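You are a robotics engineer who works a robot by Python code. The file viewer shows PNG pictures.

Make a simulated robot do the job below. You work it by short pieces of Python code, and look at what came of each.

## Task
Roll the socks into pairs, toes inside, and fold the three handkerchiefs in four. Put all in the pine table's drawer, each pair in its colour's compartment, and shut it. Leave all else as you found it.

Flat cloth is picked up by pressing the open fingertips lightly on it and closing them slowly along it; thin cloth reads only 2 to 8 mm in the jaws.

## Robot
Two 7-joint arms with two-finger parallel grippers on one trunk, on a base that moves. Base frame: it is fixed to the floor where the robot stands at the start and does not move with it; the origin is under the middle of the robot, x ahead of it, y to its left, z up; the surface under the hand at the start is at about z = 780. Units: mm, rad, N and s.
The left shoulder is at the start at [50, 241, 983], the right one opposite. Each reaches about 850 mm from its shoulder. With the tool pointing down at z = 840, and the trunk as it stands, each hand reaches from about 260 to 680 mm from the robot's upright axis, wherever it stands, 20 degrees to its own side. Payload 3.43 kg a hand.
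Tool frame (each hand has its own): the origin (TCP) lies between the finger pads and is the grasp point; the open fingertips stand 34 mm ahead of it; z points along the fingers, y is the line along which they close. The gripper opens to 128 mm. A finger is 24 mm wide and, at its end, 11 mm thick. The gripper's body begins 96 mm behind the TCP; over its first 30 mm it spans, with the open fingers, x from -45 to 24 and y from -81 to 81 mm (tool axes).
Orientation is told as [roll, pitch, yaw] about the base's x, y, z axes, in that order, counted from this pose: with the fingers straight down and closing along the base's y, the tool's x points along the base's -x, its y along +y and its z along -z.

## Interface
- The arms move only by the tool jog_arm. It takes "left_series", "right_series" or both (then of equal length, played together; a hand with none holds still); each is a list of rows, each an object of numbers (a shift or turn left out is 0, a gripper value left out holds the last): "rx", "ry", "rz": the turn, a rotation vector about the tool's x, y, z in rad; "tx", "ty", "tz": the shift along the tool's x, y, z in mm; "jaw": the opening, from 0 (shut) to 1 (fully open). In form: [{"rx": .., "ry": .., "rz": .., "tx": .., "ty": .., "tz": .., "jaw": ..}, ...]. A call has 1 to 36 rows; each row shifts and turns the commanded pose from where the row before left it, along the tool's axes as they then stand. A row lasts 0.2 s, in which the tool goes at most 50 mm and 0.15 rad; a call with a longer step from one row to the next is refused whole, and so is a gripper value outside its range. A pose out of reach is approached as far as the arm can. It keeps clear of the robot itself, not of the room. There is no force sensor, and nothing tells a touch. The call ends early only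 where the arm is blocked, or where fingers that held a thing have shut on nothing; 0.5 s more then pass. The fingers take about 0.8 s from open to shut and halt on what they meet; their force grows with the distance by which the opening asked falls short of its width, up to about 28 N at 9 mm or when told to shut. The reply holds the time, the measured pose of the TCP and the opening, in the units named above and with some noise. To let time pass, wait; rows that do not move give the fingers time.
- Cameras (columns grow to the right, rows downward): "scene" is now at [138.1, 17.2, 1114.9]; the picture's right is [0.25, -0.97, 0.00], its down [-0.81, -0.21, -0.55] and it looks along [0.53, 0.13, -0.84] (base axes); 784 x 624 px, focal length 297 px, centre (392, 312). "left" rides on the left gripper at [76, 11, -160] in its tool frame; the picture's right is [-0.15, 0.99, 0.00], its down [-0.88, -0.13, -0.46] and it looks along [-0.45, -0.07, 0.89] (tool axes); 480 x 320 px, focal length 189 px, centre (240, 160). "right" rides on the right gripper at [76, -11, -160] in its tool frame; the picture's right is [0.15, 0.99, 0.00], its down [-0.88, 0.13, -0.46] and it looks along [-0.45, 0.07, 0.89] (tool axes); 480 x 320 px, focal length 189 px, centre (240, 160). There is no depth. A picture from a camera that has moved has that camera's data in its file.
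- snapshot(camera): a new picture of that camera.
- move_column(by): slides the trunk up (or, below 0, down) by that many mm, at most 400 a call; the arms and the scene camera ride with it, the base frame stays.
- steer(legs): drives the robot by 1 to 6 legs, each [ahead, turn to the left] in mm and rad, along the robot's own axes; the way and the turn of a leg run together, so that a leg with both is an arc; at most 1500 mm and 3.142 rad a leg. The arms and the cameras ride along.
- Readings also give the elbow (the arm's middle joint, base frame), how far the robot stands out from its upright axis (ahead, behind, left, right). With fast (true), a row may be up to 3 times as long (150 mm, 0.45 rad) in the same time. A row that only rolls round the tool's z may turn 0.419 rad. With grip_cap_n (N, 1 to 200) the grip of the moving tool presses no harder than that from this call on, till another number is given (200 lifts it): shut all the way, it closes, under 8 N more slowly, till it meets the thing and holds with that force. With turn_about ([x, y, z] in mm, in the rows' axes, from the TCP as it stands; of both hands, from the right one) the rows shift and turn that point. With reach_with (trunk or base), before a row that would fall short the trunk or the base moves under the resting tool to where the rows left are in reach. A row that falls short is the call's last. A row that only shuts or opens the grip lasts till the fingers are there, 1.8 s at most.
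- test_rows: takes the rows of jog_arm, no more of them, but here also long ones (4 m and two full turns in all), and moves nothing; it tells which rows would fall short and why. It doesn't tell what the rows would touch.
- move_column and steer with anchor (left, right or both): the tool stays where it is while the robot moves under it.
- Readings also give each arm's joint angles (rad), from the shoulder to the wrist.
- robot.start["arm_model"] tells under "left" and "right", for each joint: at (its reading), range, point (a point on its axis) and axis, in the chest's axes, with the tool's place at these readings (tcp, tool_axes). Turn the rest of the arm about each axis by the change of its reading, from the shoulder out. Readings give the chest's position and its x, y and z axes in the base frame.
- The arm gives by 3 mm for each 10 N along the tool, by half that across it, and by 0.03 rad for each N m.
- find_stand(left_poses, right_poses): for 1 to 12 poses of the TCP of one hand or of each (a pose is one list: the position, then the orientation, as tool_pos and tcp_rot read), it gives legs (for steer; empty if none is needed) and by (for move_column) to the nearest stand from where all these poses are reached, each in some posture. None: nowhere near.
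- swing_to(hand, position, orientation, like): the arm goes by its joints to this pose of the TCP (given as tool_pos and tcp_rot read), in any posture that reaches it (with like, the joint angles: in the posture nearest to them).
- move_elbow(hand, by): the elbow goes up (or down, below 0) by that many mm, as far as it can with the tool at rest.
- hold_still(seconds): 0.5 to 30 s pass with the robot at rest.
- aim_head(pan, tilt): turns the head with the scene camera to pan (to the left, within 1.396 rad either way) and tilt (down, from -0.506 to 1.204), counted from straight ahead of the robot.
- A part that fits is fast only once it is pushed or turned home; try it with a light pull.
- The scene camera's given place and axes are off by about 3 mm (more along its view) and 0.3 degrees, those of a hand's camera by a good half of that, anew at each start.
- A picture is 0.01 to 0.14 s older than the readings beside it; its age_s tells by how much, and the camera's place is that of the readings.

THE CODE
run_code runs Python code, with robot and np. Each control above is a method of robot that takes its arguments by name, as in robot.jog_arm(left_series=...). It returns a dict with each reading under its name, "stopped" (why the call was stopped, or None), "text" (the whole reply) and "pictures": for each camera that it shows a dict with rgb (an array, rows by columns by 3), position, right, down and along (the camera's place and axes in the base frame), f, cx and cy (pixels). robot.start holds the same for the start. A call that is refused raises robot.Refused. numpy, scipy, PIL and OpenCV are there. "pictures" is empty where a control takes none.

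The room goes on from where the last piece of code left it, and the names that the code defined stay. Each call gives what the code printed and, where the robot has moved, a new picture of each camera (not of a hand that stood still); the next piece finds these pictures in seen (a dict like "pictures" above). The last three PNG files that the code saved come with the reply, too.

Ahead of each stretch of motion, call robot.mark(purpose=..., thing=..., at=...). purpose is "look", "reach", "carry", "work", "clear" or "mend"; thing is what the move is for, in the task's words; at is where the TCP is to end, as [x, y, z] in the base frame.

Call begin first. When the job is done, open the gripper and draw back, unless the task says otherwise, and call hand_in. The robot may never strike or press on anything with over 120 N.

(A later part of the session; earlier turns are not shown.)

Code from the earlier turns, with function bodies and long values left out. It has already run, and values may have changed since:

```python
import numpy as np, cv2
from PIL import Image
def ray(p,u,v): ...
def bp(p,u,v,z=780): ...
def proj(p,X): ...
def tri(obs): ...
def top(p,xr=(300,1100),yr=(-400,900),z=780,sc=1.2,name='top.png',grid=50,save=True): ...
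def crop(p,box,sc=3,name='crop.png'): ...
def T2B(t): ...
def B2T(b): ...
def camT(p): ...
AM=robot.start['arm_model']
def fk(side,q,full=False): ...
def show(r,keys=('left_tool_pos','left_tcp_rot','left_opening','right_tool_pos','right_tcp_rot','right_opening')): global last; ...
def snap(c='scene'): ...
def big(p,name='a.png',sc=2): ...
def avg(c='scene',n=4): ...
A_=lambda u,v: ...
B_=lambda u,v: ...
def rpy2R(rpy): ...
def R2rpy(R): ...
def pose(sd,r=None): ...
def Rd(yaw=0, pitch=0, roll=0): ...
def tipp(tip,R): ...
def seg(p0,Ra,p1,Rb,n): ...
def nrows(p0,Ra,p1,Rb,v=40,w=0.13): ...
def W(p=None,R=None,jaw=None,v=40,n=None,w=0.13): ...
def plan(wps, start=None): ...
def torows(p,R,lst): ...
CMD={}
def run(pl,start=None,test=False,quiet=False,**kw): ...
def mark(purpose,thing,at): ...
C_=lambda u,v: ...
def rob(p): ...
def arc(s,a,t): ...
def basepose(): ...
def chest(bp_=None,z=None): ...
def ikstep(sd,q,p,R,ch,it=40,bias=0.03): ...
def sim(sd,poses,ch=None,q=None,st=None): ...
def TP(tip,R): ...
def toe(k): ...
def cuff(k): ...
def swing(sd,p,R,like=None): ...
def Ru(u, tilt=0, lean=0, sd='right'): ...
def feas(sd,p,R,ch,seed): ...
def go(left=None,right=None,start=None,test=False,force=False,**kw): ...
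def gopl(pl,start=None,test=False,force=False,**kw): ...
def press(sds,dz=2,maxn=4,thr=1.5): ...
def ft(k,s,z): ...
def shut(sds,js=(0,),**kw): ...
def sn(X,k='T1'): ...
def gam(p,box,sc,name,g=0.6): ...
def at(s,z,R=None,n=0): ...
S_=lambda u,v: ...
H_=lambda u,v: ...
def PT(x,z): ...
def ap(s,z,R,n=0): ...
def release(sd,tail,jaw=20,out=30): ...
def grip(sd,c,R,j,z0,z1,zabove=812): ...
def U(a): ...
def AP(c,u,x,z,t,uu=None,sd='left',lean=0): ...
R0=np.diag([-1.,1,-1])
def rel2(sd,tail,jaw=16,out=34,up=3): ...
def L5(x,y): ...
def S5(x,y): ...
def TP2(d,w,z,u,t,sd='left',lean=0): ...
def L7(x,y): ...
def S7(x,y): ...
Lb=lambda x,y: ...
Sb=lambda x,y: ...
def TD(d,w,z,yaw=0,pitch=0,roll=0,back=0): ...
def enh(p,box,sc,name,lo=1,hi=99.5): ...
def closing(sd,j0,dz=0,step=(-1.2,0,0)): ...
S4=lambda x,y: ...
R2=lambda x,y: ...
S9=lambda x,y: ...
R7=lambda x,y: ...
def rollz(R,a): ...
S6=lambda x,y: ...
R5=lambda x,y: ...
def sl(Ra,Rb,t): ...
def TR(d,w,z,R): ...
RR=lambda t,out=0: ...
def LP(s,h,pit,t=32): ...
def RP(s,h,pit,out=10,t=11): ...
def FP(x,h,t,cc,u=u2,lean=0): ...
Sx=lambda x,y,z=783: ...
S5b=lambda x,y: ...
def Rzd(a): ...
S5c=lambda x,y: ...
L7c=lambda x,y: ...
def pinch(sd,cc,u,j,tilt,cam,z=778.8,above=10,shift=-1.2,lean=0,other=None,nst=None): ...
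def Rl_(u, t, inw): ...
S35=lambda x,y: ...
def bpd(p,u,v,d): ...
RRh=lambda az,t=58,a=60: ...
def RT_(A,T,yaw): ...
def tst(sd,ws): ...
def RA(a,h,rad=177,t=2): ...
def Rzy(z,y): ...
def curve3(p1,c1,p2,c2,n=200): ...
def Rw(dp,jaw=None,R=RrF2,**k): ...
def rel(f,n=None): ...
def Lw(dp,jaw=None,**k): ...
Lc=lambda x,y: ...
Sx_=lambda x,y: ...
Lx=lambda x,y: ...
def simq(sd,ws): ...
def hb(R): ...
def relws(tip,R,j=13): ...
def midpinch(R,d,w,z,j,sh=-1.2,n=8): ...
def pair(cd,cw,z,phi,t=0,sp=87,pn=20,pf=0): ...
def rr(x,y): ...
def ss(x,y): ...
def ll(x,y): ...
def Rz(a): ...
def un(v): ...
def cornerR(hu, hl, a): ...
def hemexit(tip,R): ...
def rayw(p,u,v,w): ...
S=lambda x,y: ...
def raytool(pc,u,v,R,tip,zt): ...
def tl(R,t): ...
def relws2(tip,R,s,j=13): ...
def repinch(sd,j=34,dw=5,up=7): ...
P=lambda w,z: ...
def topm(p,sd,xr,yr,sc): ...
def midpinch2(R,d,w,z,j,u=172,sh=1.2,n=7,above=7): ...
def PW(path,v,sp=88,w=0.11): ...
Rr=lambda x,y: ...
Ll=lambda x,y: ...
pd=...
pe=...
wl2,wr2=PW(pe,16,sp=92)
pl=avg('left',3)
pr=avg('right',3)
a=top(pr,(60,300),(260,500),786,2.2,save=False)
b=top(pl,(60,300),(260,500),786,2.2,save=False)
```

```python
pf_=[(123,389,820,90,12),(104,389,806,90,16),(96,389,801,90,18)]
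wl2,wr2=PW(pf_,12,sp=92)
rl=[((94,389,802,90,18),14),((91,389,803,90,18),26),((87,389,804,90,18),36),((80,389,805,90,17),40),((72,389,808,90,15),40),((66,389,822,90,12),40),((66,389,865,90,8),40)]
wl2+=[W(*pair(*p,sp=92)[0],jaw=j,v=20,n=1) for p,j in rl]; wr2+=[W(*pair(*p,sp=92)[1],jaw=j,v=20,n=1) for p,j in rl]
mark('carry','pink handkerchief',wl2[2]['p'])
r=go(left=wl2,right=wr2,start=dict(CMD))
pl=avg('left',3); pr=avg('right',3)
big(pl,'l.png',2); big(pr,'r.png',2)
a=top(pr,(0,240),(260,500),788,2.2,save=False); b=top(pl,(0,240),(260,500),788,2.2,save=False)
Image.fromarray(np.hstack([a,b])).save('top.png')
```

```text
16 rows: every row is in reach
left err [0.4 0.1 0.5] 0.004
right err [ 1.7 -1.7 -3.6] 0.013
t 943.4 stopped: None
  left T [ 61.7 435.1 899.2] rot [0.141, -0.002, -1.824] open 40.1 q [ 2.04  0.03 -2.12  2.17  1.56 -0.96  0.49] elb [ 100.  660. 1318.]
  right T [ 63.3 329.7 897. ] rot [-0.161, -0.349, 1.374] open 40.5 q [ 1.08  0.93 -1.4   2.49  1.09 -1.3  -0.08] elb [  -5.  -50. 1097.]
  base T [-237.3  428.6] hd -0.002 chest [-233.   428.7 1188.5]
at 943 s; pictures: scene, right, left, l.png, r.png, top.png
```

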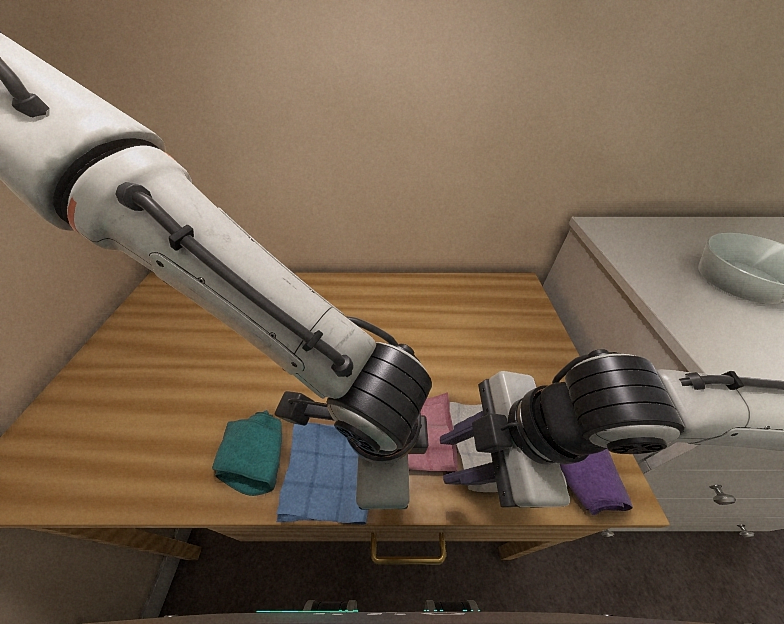

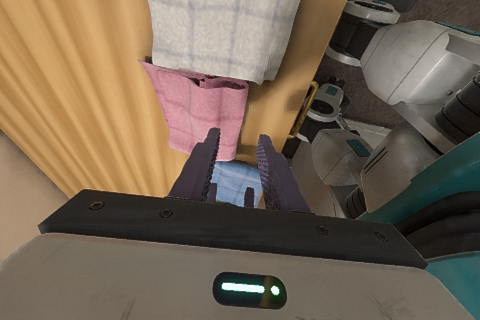

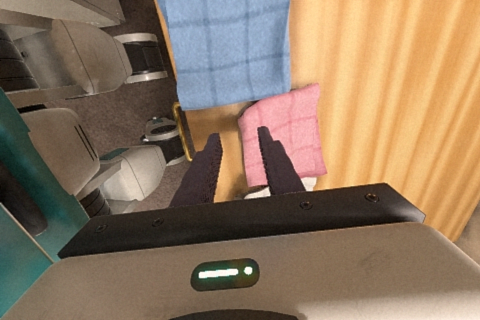

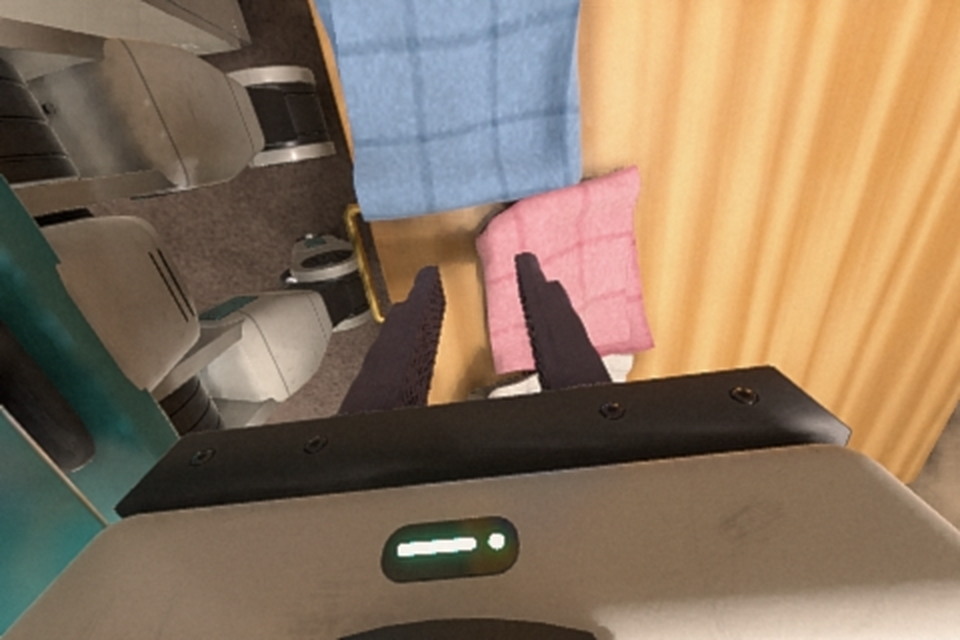

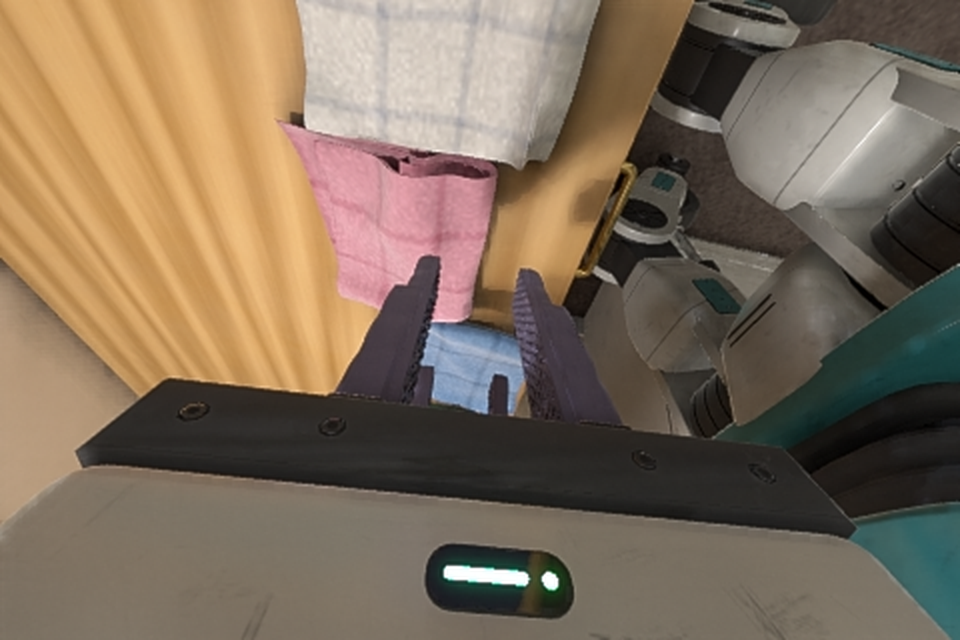

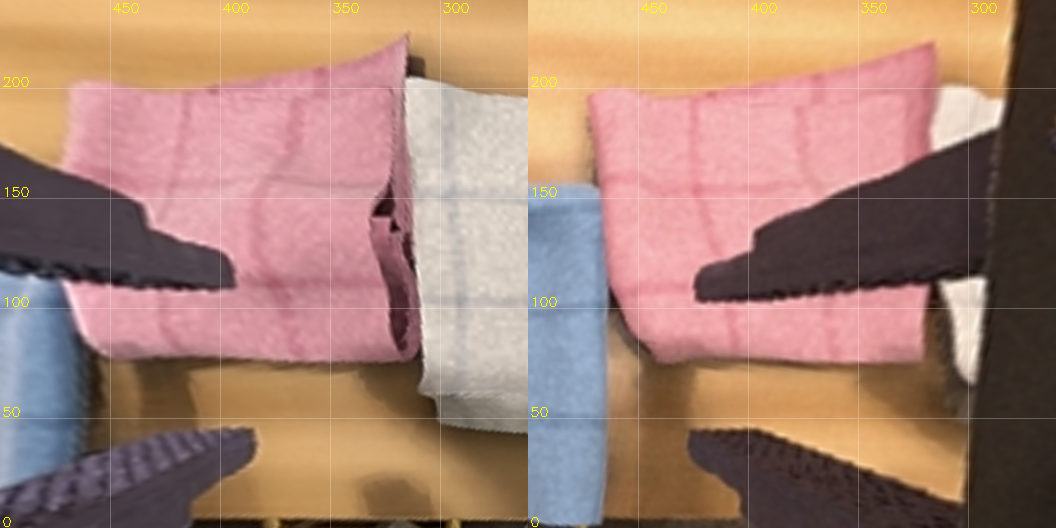

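```python
ps=avg('scene',5); pl=avg('left',5); pr=avg('right',5)
gam(ps,(360,520,460,580),10,'a.png',0.7); gam(pl,(160,90,220,175),11,'l.png',0.7); gam(pr,(275,70,335,150),11,'r.png',0.7)
print(last['text'][-1500:])
```

```text
time_s: 943.4
left_tool_pos: [532.5, 174.9, 899.2]
left_tcp_rot: [0.141, -0.002, -1.824]
left_opening: 40.1
left_joint angles: [2.035, 0.03, -2.115, 2.171, 1.557, -0.955, 0.492]
left_elbow: [627.0, 383.0, 1318.0]
right_tool_pos: [507.3, 72.6, 897.0]
right_tcp_rot: [-0.161, -0.349, 1.374]
right_opening: 40.5
right_joint angles: [1.084, 0.929, -1.405, 2.487, 1.089, -1.295, -0.075]
right_elbow: [345.0, -277.0, 1097.0]
left joints allow a turn about the tool's z of: [3.491, -2.443]
right joints allow a turn about the tool's z of: [3.491, -3.491]
trunk travel left (down, up): [-360.0, 41.0]
robot x, y, heading: [241.6, 244.5, -0.258]
stands out: [400.0, 280.0, 310.0, 540.0]
chest position: [245.8, 243.5, 1188.5]
chest axes: [[0.9662, -0.2576, 0.0], [0.2576, 0.9662, -0.0001], [0.0, 0.0, 1.0]]
head pan, tilt: [0.0, 0.799]
at 943 s; pictures: a.png, l.png, r.png
```

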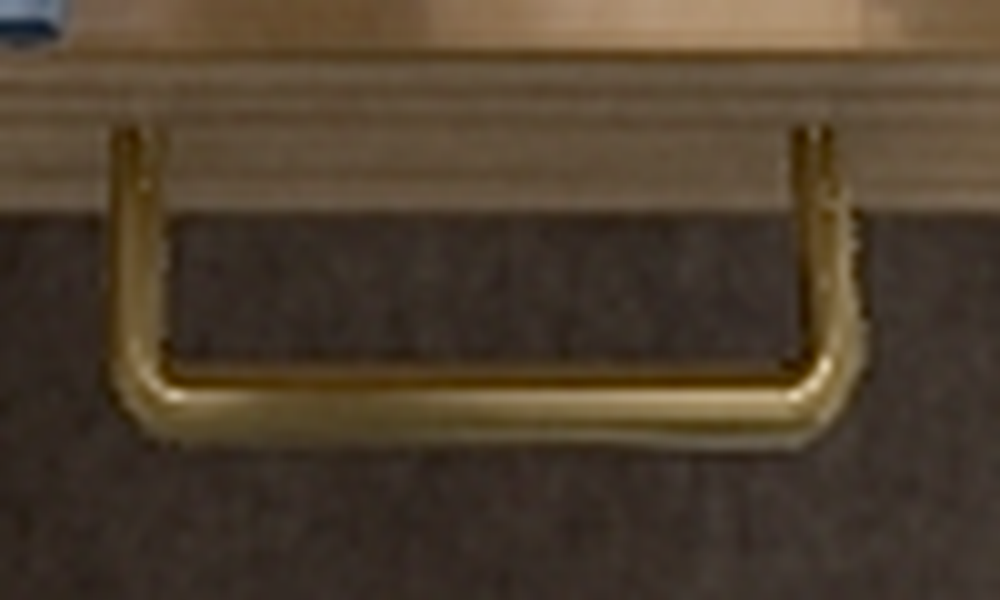

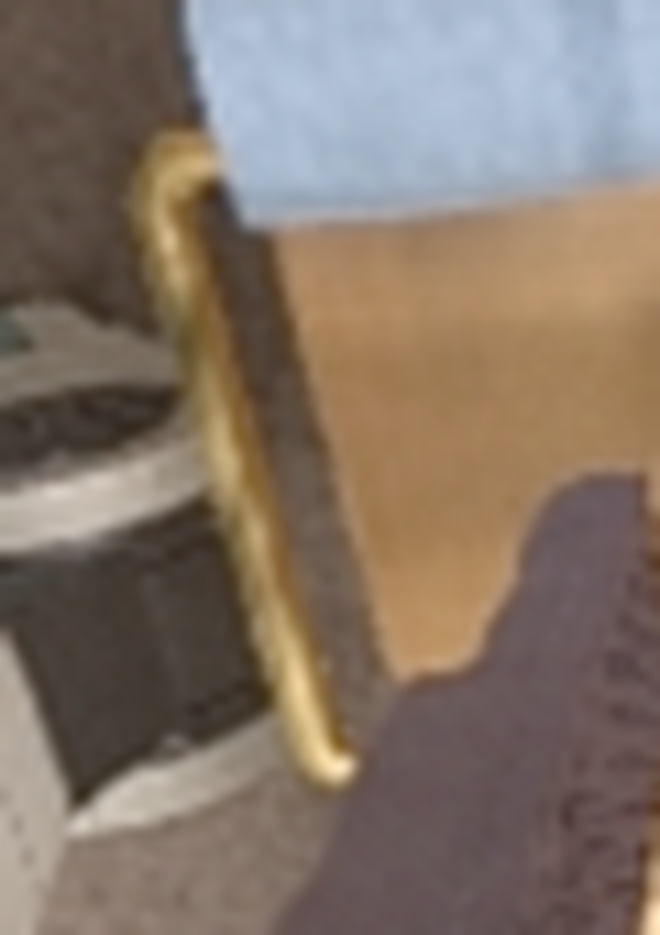

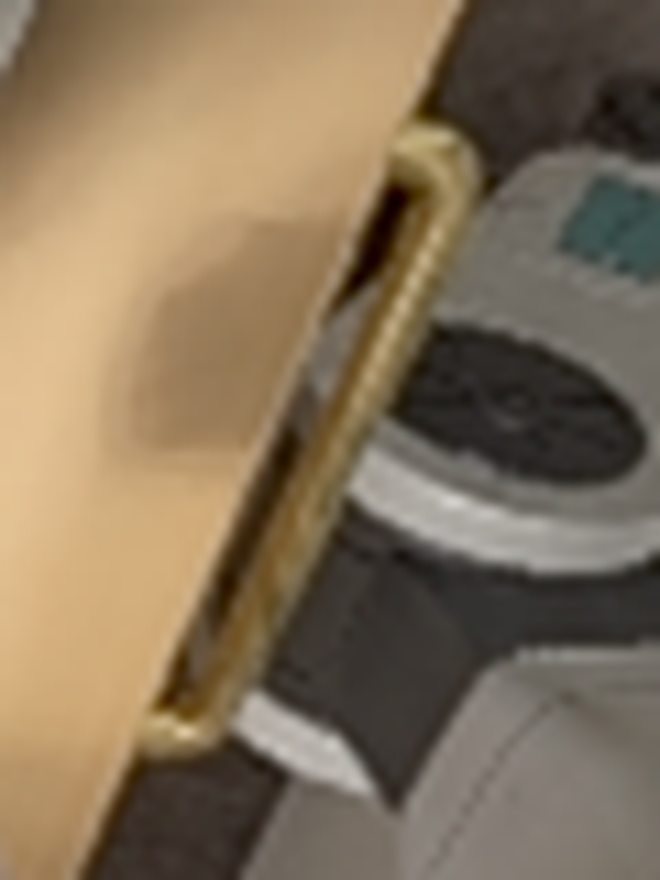

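```python
S=lambda x,y:(360+x/10-.5,520+y/10-.5); Ll=lambda x,y:(160+x/11-.5,90+y/11-.5); Rr=lambda x,y:(275+x/11-.5,70+y/11-.5)
print(tri([(ps,*S(150,395)),(pl,*Ll(178,180)),(pr,*Rr(198,725))]))
print(tri([(ps,*S(820,395)),(pl,*Ll(322,760)),(pr,*Rr(442,165))]))
print([bp(ps,*S(*q),675).round(1) for q in [(480,368),(480,442),(140,125),(815,125)]])
```

```text
(array([-30.08667722, 457.77569709, 672.25992512]), [array([ 0.1, -0.7]), array([-1.,  0.]), array([-0.4, -0.3])])
(array([-31.86625355, 341.91359273, 668.50090881]), [array([0.1, 0.5]), array([ 0.9, -0.2]), array([0.6, 0.4])])
[array([-27.8, 401. , 675. ]), array([-37.6, 401.4, 675. ]), array([  6.4, 461. , 675. ]), array([  5.8, 339.2, 675. ])]
at 943 s; pictures: none, as the robot has not moved
```

```python
mark('reach','drawer',[-295,335,897])
r=robot.steer(legs=[[-358,0]]); show(r)
for sd in ('left','right'): CMD[sd]=pose(sd)
```

```text
t 945.8 stopped: None
  left T [-292.7  436.6  899. ] rot [0.141, 0.0, -1.824] open 40.1 q [ 2.04  0.03 -2.12  2.17  1.56 -0.96  0.49] elb [-255.  662. 1318.]
  right T [-291.1  331.1  896.7] rot [-0.159, -0.349, 1.372] open 40.5 q [ 1.08  0.93 -1.4   2.49  1.09 -1.3  -0.08] elb [-360.  -49. 1097.]
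  base T [-593.3  431.6] hd -0.004 chest [-587.2  430.2 1188.5]
at 946 s; pictures: scene, right, left
```

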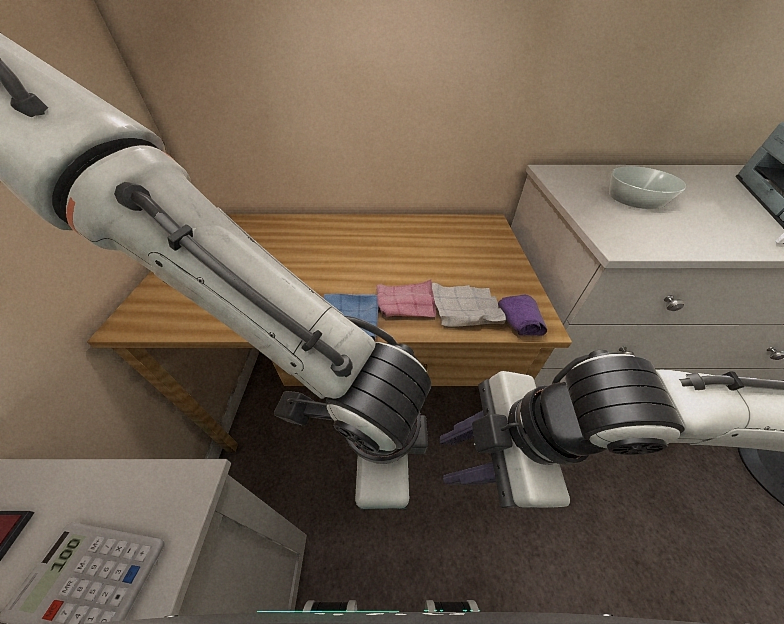

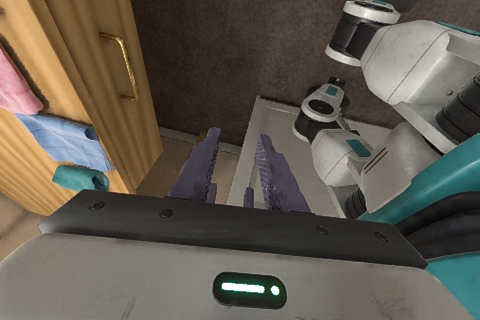

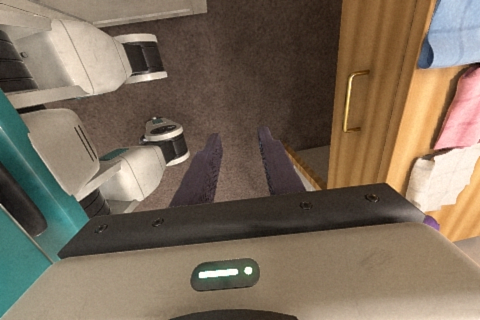

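```python
ps=avg('scene',5); pl=avg('left',4); pr=avg('right',4)
gam(ps,(180,320,600,560),2.5,'a.png',0.6)
def rayd(p,u,v,d):
    o=p['position']; r_=p['along']+p['right']*(u-p['cx'])/p['f']+p['down']*(v-p['cy'])/p['f']; return o+r_*(d-o[0])/r_[0]
print('table corner',bp(ps,570,342,781).round(),bp(ps,88,340,781).round())
for q in [(545,348),(534,385),(283,385),(270,348)]: print(q,rayd(ps,*q,5).round())
print('sideboard',bp(ps,229,459,800).round(),bp(ps,181,620,800).round(),bp(ps,307,535,0).round())
gam(pr,(20,0,340,220),3,'r.png',0.7); gam(pl,(150,0,480,220),3,'l.png',0.7)
```

```text
table corner [  0.   6. 781.] [  12. 1152.  781.]
(545, 348) [  5.  53. 752.]
(534, 385) [  5.  20. 577.]
(283, 385) [  5. 738. 583.]
(270, 348) [  5. 724. 756.]
sideboard [-263.  705.  800.] [-453.  694.  800.] [-266.  737.    0.]
at 946 s; pictures: a.png, r.png, l.png
```

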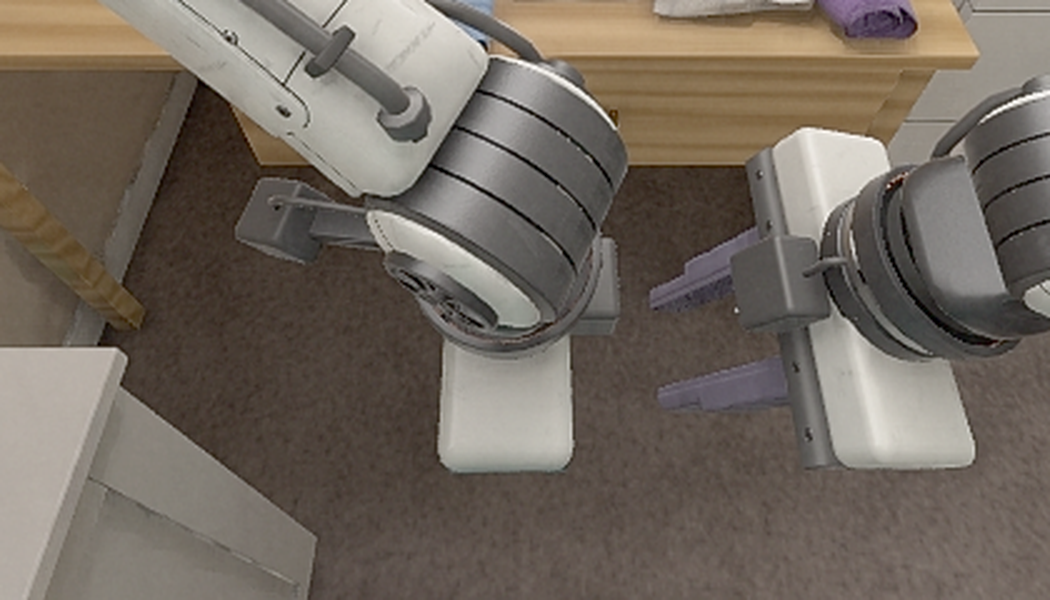

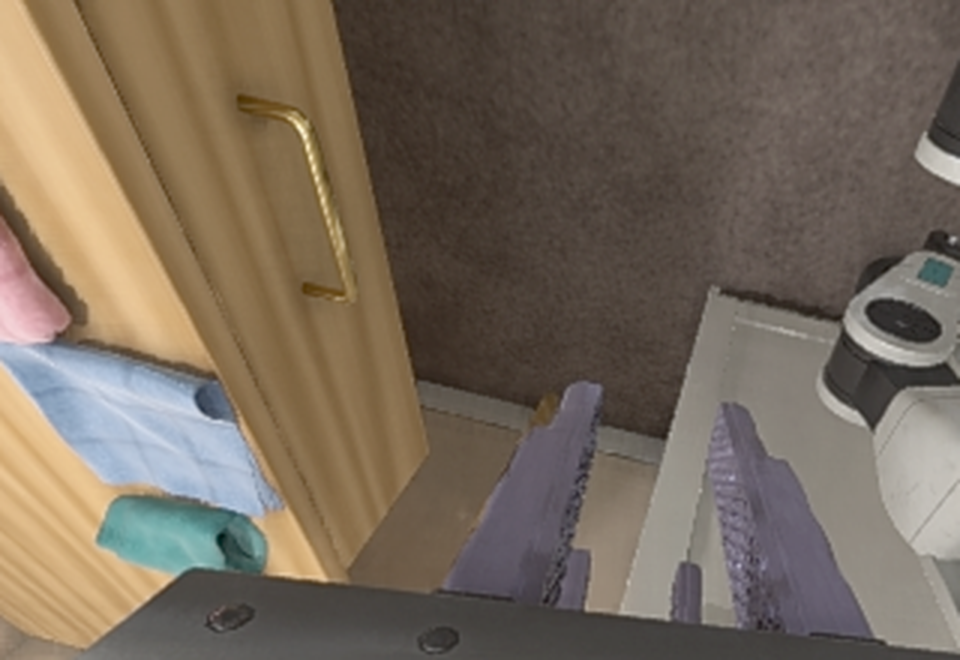

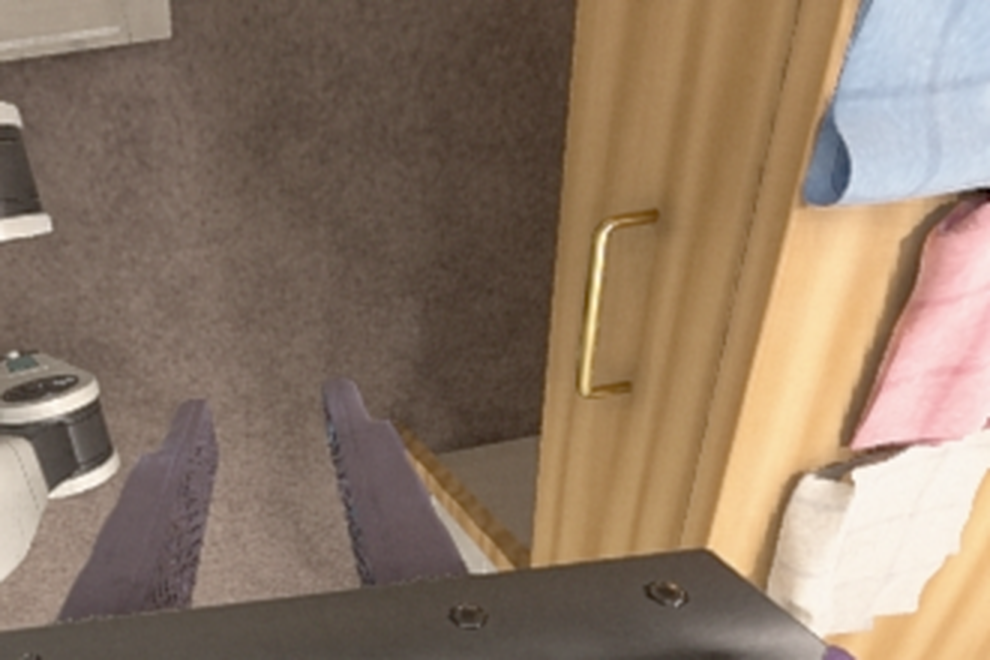

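```python
Rr=lambda x,y:(20+x/3-.5,y/3-.5); Ll=lambda x,y:(150+x/3-.5,y/3-.5); S=lambda x,y:(180+x/2.5-.5,320+y/2.5-.5)
print('sideboard foot',tri([(ps,*S(317,538)),(pr,*Rr(712,288)),(pl,*Ll(172,38))]))
print('drawer bottom-left',tri([(ps,*S(260,163)),(pr,*Rr(428,452))]))
print('handle R',tri([(pr,*Rr(298,118)),(pl,*Ll(586,388))]),'L',tri([(pr,*Rr(346,292)),(pl,*Ll(606,226))]))
print('post roots',tri([(pr,*Rr(238,103)),(pl,*Ll(632,387))]),tri([(pr,*Rr(303,290)),(pl,*Ll(660,215))]))
for z in (700,760,780): print(z,bp(ps,*S(122,383),z).round())
print('top corner',[bp(ps,*S(118,349),z).round() for z in (780,800,820)])
```

```text
sideboard foot (array([-268.38657179,  736.83585711,    3.89791196]), [array([0.4, 1. ]), array([0. , 0.2]), array([ 0.6, -0.3])])
drawer bottom-left (array([ 17.85483371, 744.37379126, 565.54986748]), [array([ 0.1, -0.5]), array([0.5, 0. ])])
handle R (array([-17.49190578, 342.60906377, 667.32856585]), [array([1.8, 0.2]), array([1.3, 0.1])]) L (array([-17.09713916, 459.88700742, 668.78933192]), [array([ 1.5, -0. ]), array([ 1.7, -0.1])])
post roots (array([ 15.64469883, 339.30581967, 674.300555  ]), [array([1.6, 0.1]), array([1.2, 0.1])]) (array([ 14.74241406, 462.23108737, 676.41762136]), [array([ 1., -0.]), array([ 1.1, -0. ])])
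700 [-256.  749.  700.]
760 [-273.  719.  760.]
780 [-279.  708.  780.]
top corner [array([-257.,  720.,  780.]), array([-264.,  709.,  800.]), array([-270.,  699.,  820.])]
at 946 s; pictures: none, as the robot has not moved
```

```python
a=top(ps,(-60,240),(-30,780),781,1.3,save=False); b=top(pl,(-60,240),(-30,780),781,1.3,save=False); c=top(pr,(-60,240),(-30,780),781,1.3,save=False)
Image.fromarray(np.vstack([a,b,c])).save('top.png')
a=top(pl,(-70,40),(310,490),671,4,save=False,grid=10); b=top(pr,(-70,40),(310,490),671,4,save=False,grid=10)
Image.fromarray(np.vstack([a,b])).save('a.png')
```

```text
at 946 s; pictures: top.png, a.png
```

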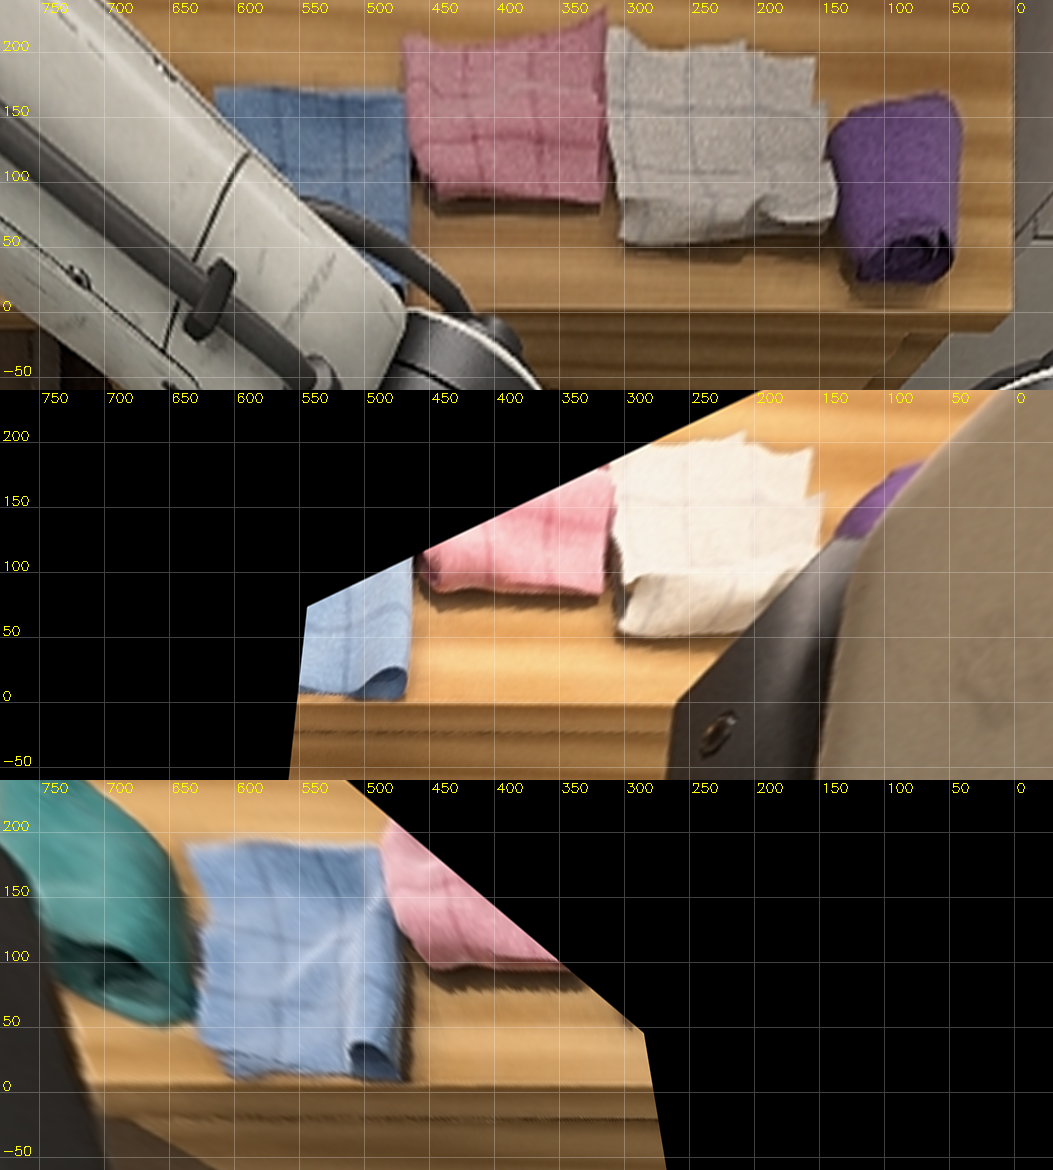

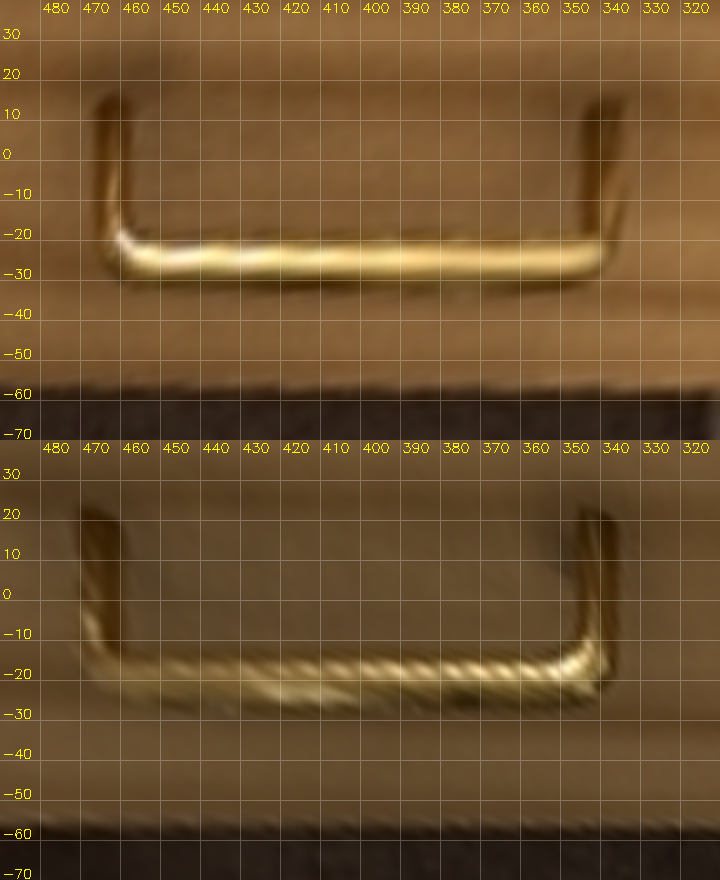

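```python
ps=avg('scene',4); big(ps,'s.png',2)
```

```text
at 946 s; pictures: s.png
```

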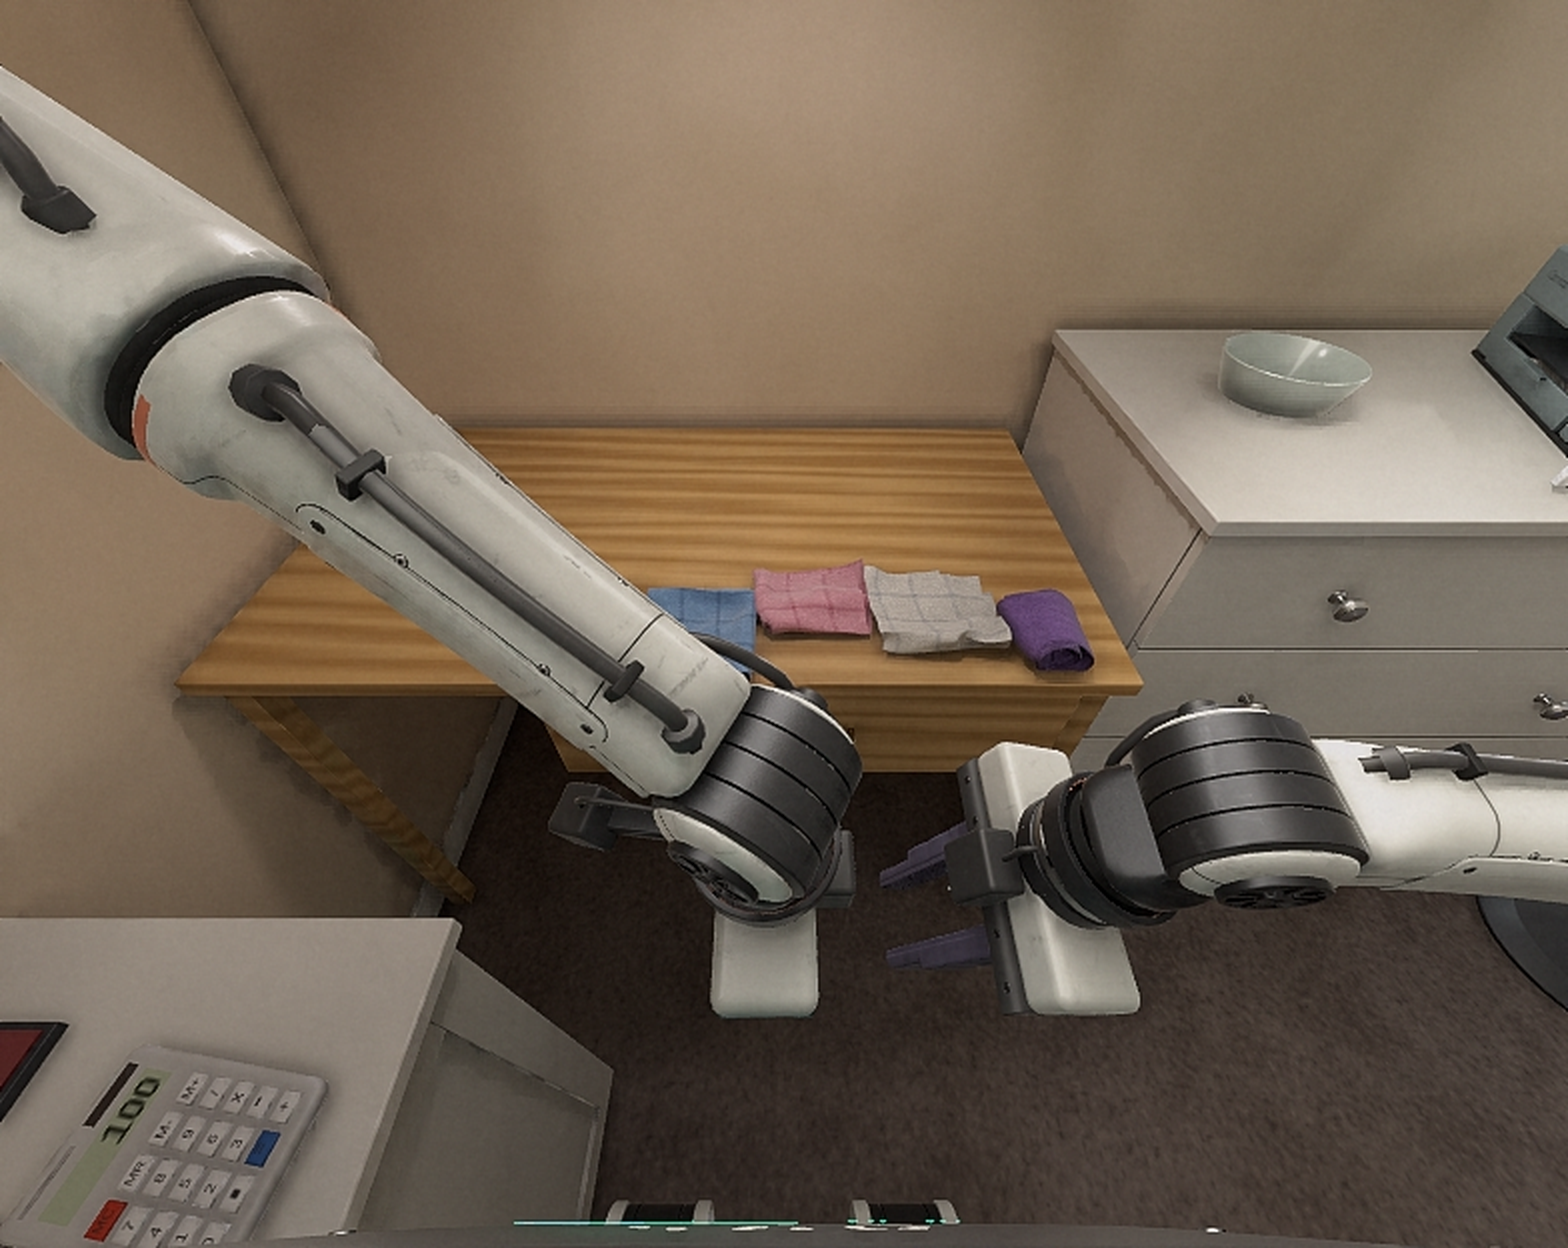

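```python
print(R0)
pl_=avg('left',4); big(pl_,'l.png',3); pr_=avg('right',4); big(pr_,'r.png',3)
```

```text
[[-1.  0.  0.]
 [ 0.  1.  0.]
 [ 0.  0. -1.]]
at 946 s; pictures: l.png, r.png
```

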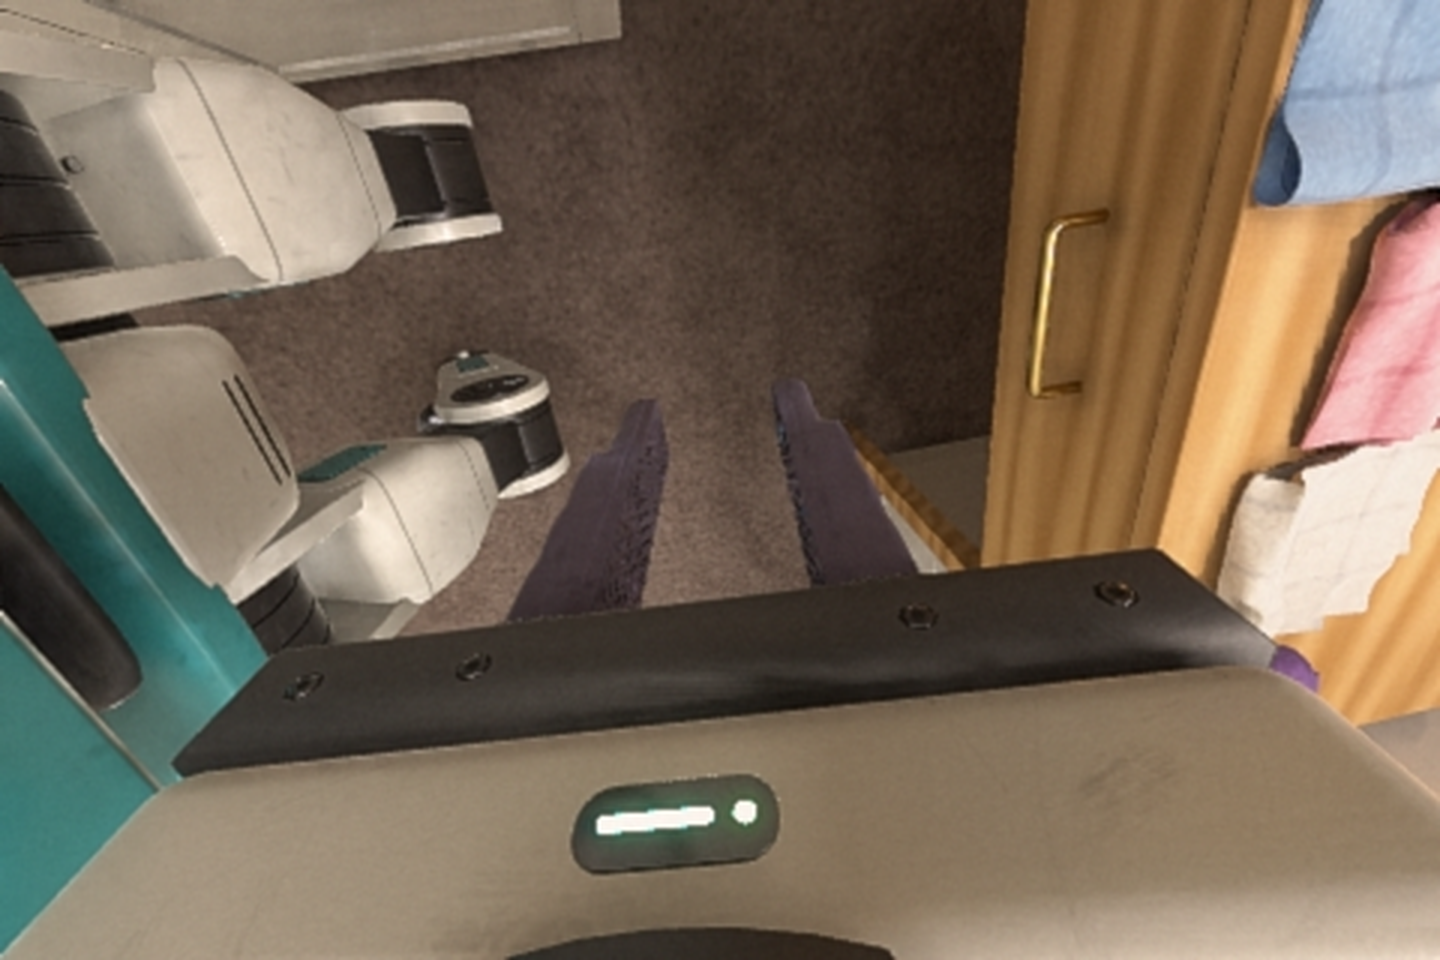

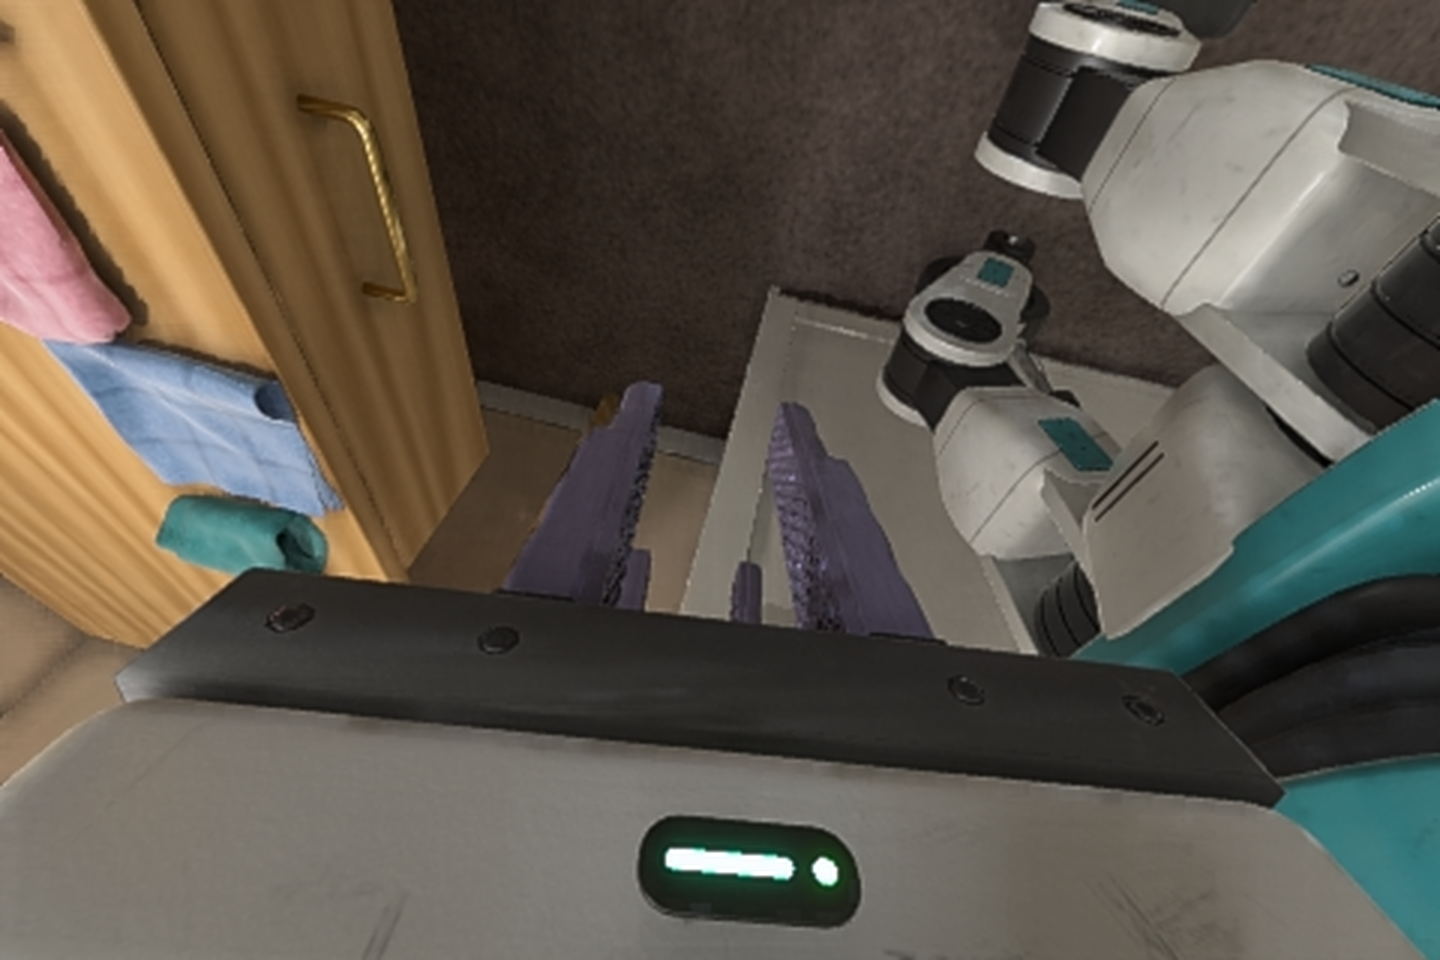

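```python
for nm,a,b in (('Lcorner',(1056,223),(408,296)),('Rcorner',(1036,391),(357,115)),('Lroot',(1106,216),(366,290)),('Rroot',(1080,386),(302,103))):
    X,e=tri([(pl_,a[0]/3-0.33,a[1]/3-0.33),(pr_,b[0]/3-0.33,b[1]/3-0.33)]); print(nm,X.round(1),e)
print(pl_['position'],pr_['position'])
print(last['text'][:3000])
```

```text
Lcorner [-19.4 461.9 671.2] [array([ 1.4, -0.1]), array([ 1.2, -0. ])]
Rcorner [-18.6 340.6 669.2] [array([1.1, 0.1]), array([1.5, 0.1])]
Lroot [ 11.8 461.7 676.8] [array([ 1., -0.]), array([ 0.9, -0. ])]
Rroot [ 14.6 339.6 673. ] [array([0.9, 0.1]), array([1.2, 0.1])]
[-303.29036265  513.37261899 1059.        ] [-298.6316183   204.56078939 1021.4       ]
time_s: 945.8
left_tool_pos: [190.1, 266.2, 899.0]
left_tcp_rot: [0.141, 0.0, -1.824]
left_opening: 40.1
left_joint angles: [2.037, 0.03, -2.115, 2.173, 1.557, -0.955, 0.494]
left_elbow: [284.0, 475.0, 1318.0]
right_tool_pos: [164.9, 163.8, 896.7]
right_tcp_rot: [-0.159, -0.349, 1.372]
right_opening: 40.5
right_joint angles: [1.084, 0.929, -1.405, 2.487, 1.089, -1.295, -0.075]
right_elbow: [2.0, -186.0, 1097.0]
trunk travel left (down, up): [-360.0, 41.0]
robot x, y, heading: [-102.0, 337.6, -0.26]
stands out: [400.0, 280.0, 310.0, 540.0]
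chest position: [-96.4, 334.7, 1188.5]
chest axes: [[0.9662, -0.2576, -0.0007], [0.2576, 0.9662, 0.0], [0.0006, -0.0002, 1.0]]
head pan, tilt: [0.0, 0.799]
at 946 s; pictures: none, as the robot has not moved
```

```python
def shoulder(sd,ch=None):
    ch=ch or chest()
    js=AM[sd] if isinstance(AM,dict) else None
    return js
print(type(AM)); 
try: print({k:(v if k!='joints' else v[:2]) for k,v in AM['right'].items()})
except Exception as e: print(e, AM['right'])
bar=np.array([-21,401,670.])
for t,ln in ((25,25),(35,25),(25,15),(40,30)):
    R=tl(Rd(90,ln,0),t)
    print('tilt',t,'lean',ln,'z',R[:,2].round(2),'y',R[:,1].round(2),'x',R[:,0].round(2))
    tip=bar+R[:,2]*15
    sim('right',[(tipp(tip,R)-R[:,2]*70,R),(tipp(tip,R),R),(tipp(tip,R)+[-125,0,0],R),(tipp(tip,R)+[-250,0,0],R)])
```

```text
<class 'dict'>
{'at': [1.71322, 0.61767, -1.47533, 1.85965, -1.409, 1.70379, -1.88408], 'range': [[-1.15192, 2.96706], [-0.40143, 2.56563], [-2.56563, 2.56563], [0.03491, 2.51327], [-2.86234, 2.86234], [-2.00713, 2.00713], [-3.00197, 3.00197]], 'point': [[50.0, -176.7, 0.0], [50.0, -241.1, 0.0], [125.1, -295.0, 10.8], [311.3, -404.4, 39.4], [359.2, -320.4, 55.6], [421.2, -128.0, 83.4], [421.3, -127.9, 28.4]], 'axis': [[0.0, -1.0, 0.0], [0.1419, 0.0, -0.9899], [0.807, -0.5791, 0.1157], [-0.1958, -0.0777, 0.9776], [0.3041, 0.9429, 0.1358], [-0.9517, 0.3071, -0.0015], [0.0024, 0.0027, -1.0]], 'slides': [False, False, False, False, False, False, False], 'tcp': [421.8, -127.4, -152.6], 'tool_axes': [[-1.0, -0.001, -0.0024], [-0.001, 1.0, 0.0026], [0.0024, 0.0027, -1.0]]}
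tilt 25 lean 25 z [ 0.38  0.42 -0.82] y [-0.91  0.   -0.42] x [ 0.18 -0.91 -0.38]
   [-55. 363. 743.] q [ 0.94  0.58 -1.48  1.51  0.92 -0.69 -0.62] bad 0.0 elb [-319.   36. 1030.]
   [-28. 393. 686.] q [ 0.9   0.37 -1.5   1.17  0.99 -0.57 -0.76] bad 0.0 elb [-306.   94. 1005.]
   [-153.  393.  686.] q [ 0.69  0.57 -1.48  1.67  0.48 -0.72 -0.32] bad 0.0 elb [-364.   37.  981.]
   [-278.  393.  686.] q [ 0.42  0.68 -1.48  1.98  0.09 -0.87 -0.11] bad 0.0 elb [-433.   10.  957.]
tilt 35 lean 25 z [ 0.52  0.42 -0.74] y [-0.82  0.   -0.57] x [ 0.24 -0.91 -0.35]
   [-67. 363. 736.] q [ 0.84  0.62 -1.49  1.61  0.5  -0.62 -0.37] bad 0.0 elb [-342.   25. 1013.]
   [-31. 393. 684.] q [ 0.83  0.41 -1.52  1.26  0.55 -0.47 -0.44] bad 0.0 elb [-321.   82.  993.]
   [-156.  393.  684.] q [ 0.54  0.58 -1.41  1.7   0.12 -0.69 -0.21] bad 0.0 elb [-396.   35.  959.]
   [-281.  393.  684.] q [ 0.24  0.67 -1.4   1.97 -0.24 -0.84 -0.07] bad 0.0 elb [-474.   12.  941.]
tilt 25 lean 15 z [ 0.41  0.26 -0.88] y [-0.91  0.   -0.42] x [ 0.11 -0.97 -0.23]
   [-57. 378. 748.] q [ 0.98  0.47 -1.51  1.53  0.73 -0.93 -0.39] bad 0.0 elb [-300.   66. 1031.]
   [-29. 396. 687.] q [ 0.93  0.3  -1.53  1.19  0.76 -0.76 -0.5 ] bad 0.0 elb [-296.  116. 1008.]
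   [-154.  396.  687.] q [ 0.77  0.48 -1.56  1.68  0.4  -0.96 -0.16] bad 0.0 elb [-341.   63.  984.]
   [-279.  396.  687.] q [ 0.56  0.56 -1.64  1.98  0.08 -1.16  0.04] bad 0.0 elb [-394.   41.  956.]
tilt 40 lean 30 z [ 0.56  0.5  -0.66] y [-0.77  0.   -0.64] x [ 0.32 -0.87 -0.38]
   [-71. 356. 729.] q [ 0.76  0.67 -1.46  1.59  0.38 -0.43 -0.37] bad 0.0 elb [-361.   12. 1004.]
   [-32. 392. 683.] q [ 0.79  0.44 -1.51  1.24  0.44 -0.3  -0.41] bad 0.0 elb [-333.   73.  985.]
   [-157.  392.  683.] q [ 0.41  0.6  -1.28  1.68  0.03 -0.52 -0.29] bad 0.0 elb [-428.   29.  946.]
   [-282.  392.  683.] q [ 0.04  0.67 -1.2   1.93 -0.35 -0.62 -0.18] bad 0.0 elb [-522.   10.  935.]
at 946 s; pictures: none, as the robot has not moved
```

```python
Rb=tl(Rd(90,20,0),35)
tipb=bar+Rb[:,2]*14
for yaw,pt,rl in ((0,25,0),(0,25,-10),(0,25,10),(180,-25,0)):
    RL=Rd(yaw,pt,rl); print(yaw,pt,rl,RL[:,2].round(2))
    sim('left',[TR(70,673,880,RL),TR(115,673,788,RL),TR(-130,600,830,Rd(yaw,0,0)),TR(-130,600,610,Rd(yaw,0,0))])
```

```text
0 25 0 [ 0.42  0.   -0.91]
   [ 56. 673. 911.] q [ 1.77  0.61 -2.11  1.38  1.47 -0.88  0.86] bad 0.0 elb [-275.  834. 1230.]
   [101. 673. 819.] q [ 1.49  0.44 -2.03  0.96  1.51 -0.76  0.67] bad 0.0 elb [-249.  785. 1157.]
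   [-130.  600.  864.] q [ 1.68  0.64 -1.99  1.75  1.59 -1.2   1.09] bad 0.0 elb [-276.  840. 1208.]
   [-130.  600.  644.] q [ 1.19  0.43 -2.03  1.27  1.36 -0.89  1.  ] bad 0.0 elb [-271.  783. 1072.]
0 25 -10 [ 0.42 -0.17 -0.89]
   [ 56. 679. 910.] q [ 1.73  0.71 -2.06  1.35  1.66 -0.77  0.61] bad 0.0 elb [-291.  859. 1218.]
   [101. 679. 818.] q [ 1.44  0.52 -1.95  0.92  1.76 -0.69  0.35] bad 0.0 elb [-260.  807. 1146.]
   [-130.  600.  864.] q [ 1.72  0.62 -2.05  1.75  1.63 -1.16  1.09] bad 0.0 elb [-274.  836. 1218.]
   [-130.  600.  644.] q [ 1.21  0.42 -2.08  1.27  1.39 -0.87  1.01] bad 0.0 elb [-268.  780. 1077.]
0 25 10 [ 0.42  0.17 -0.89]
   [ 56. 667. 910.] q [ 1.78  0.49 -2.14  1.35  1.37 -1.02  1.03] bad 0.0 elb [-258.  801. 1235.]
   [101. 667. 818.] q [ 1.5   0.32 -2.08  0.92  1.36 -0.89  0.86] bad 0.0 elb [-238.  752. 1157.]
   [-130.  600.  864.] q [ 1.65  0.64 -1.96  1.75  1.58 -1.22  1.1 ] bad 0.0 elb [-277.  842. 1202.]
   [-130.  600.  644.] q [ 1.17  0.44 -2.01  1.27  1.35 -0.9   1.  ] bad 0.0 elb [-273.  785. 1069.]
180 -25 0 [ 0.42 -0.   -0.91]
   [ 56. 673. 911.] q [ 1.82  0.58 -2.2   1.38  1.53 -0.83 -2.28] bad 0.0 elb [-273.  828. 1242.]
   [101. 673. 819.] q [ 1.52  0.42 -2.1   0.96  1.57 -0.73 -2.47] bad 0.0 elb [-247.  782. 1163.]
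   [-130.  600.  864.] q [ 1.72  0.62 -2.05  1.75  1.63 -1.16 -2.05] bad 0.0 elb [-274.  835. 1219.]
   [-130.  600.  644.] q [ 1.21  0.42 -2.08  1.27  1.4  -0.86 -2.14] bad 0.0 elb [-267.  780. 1077.]
at 946 s; pictures: none, as the robot has not moved
```

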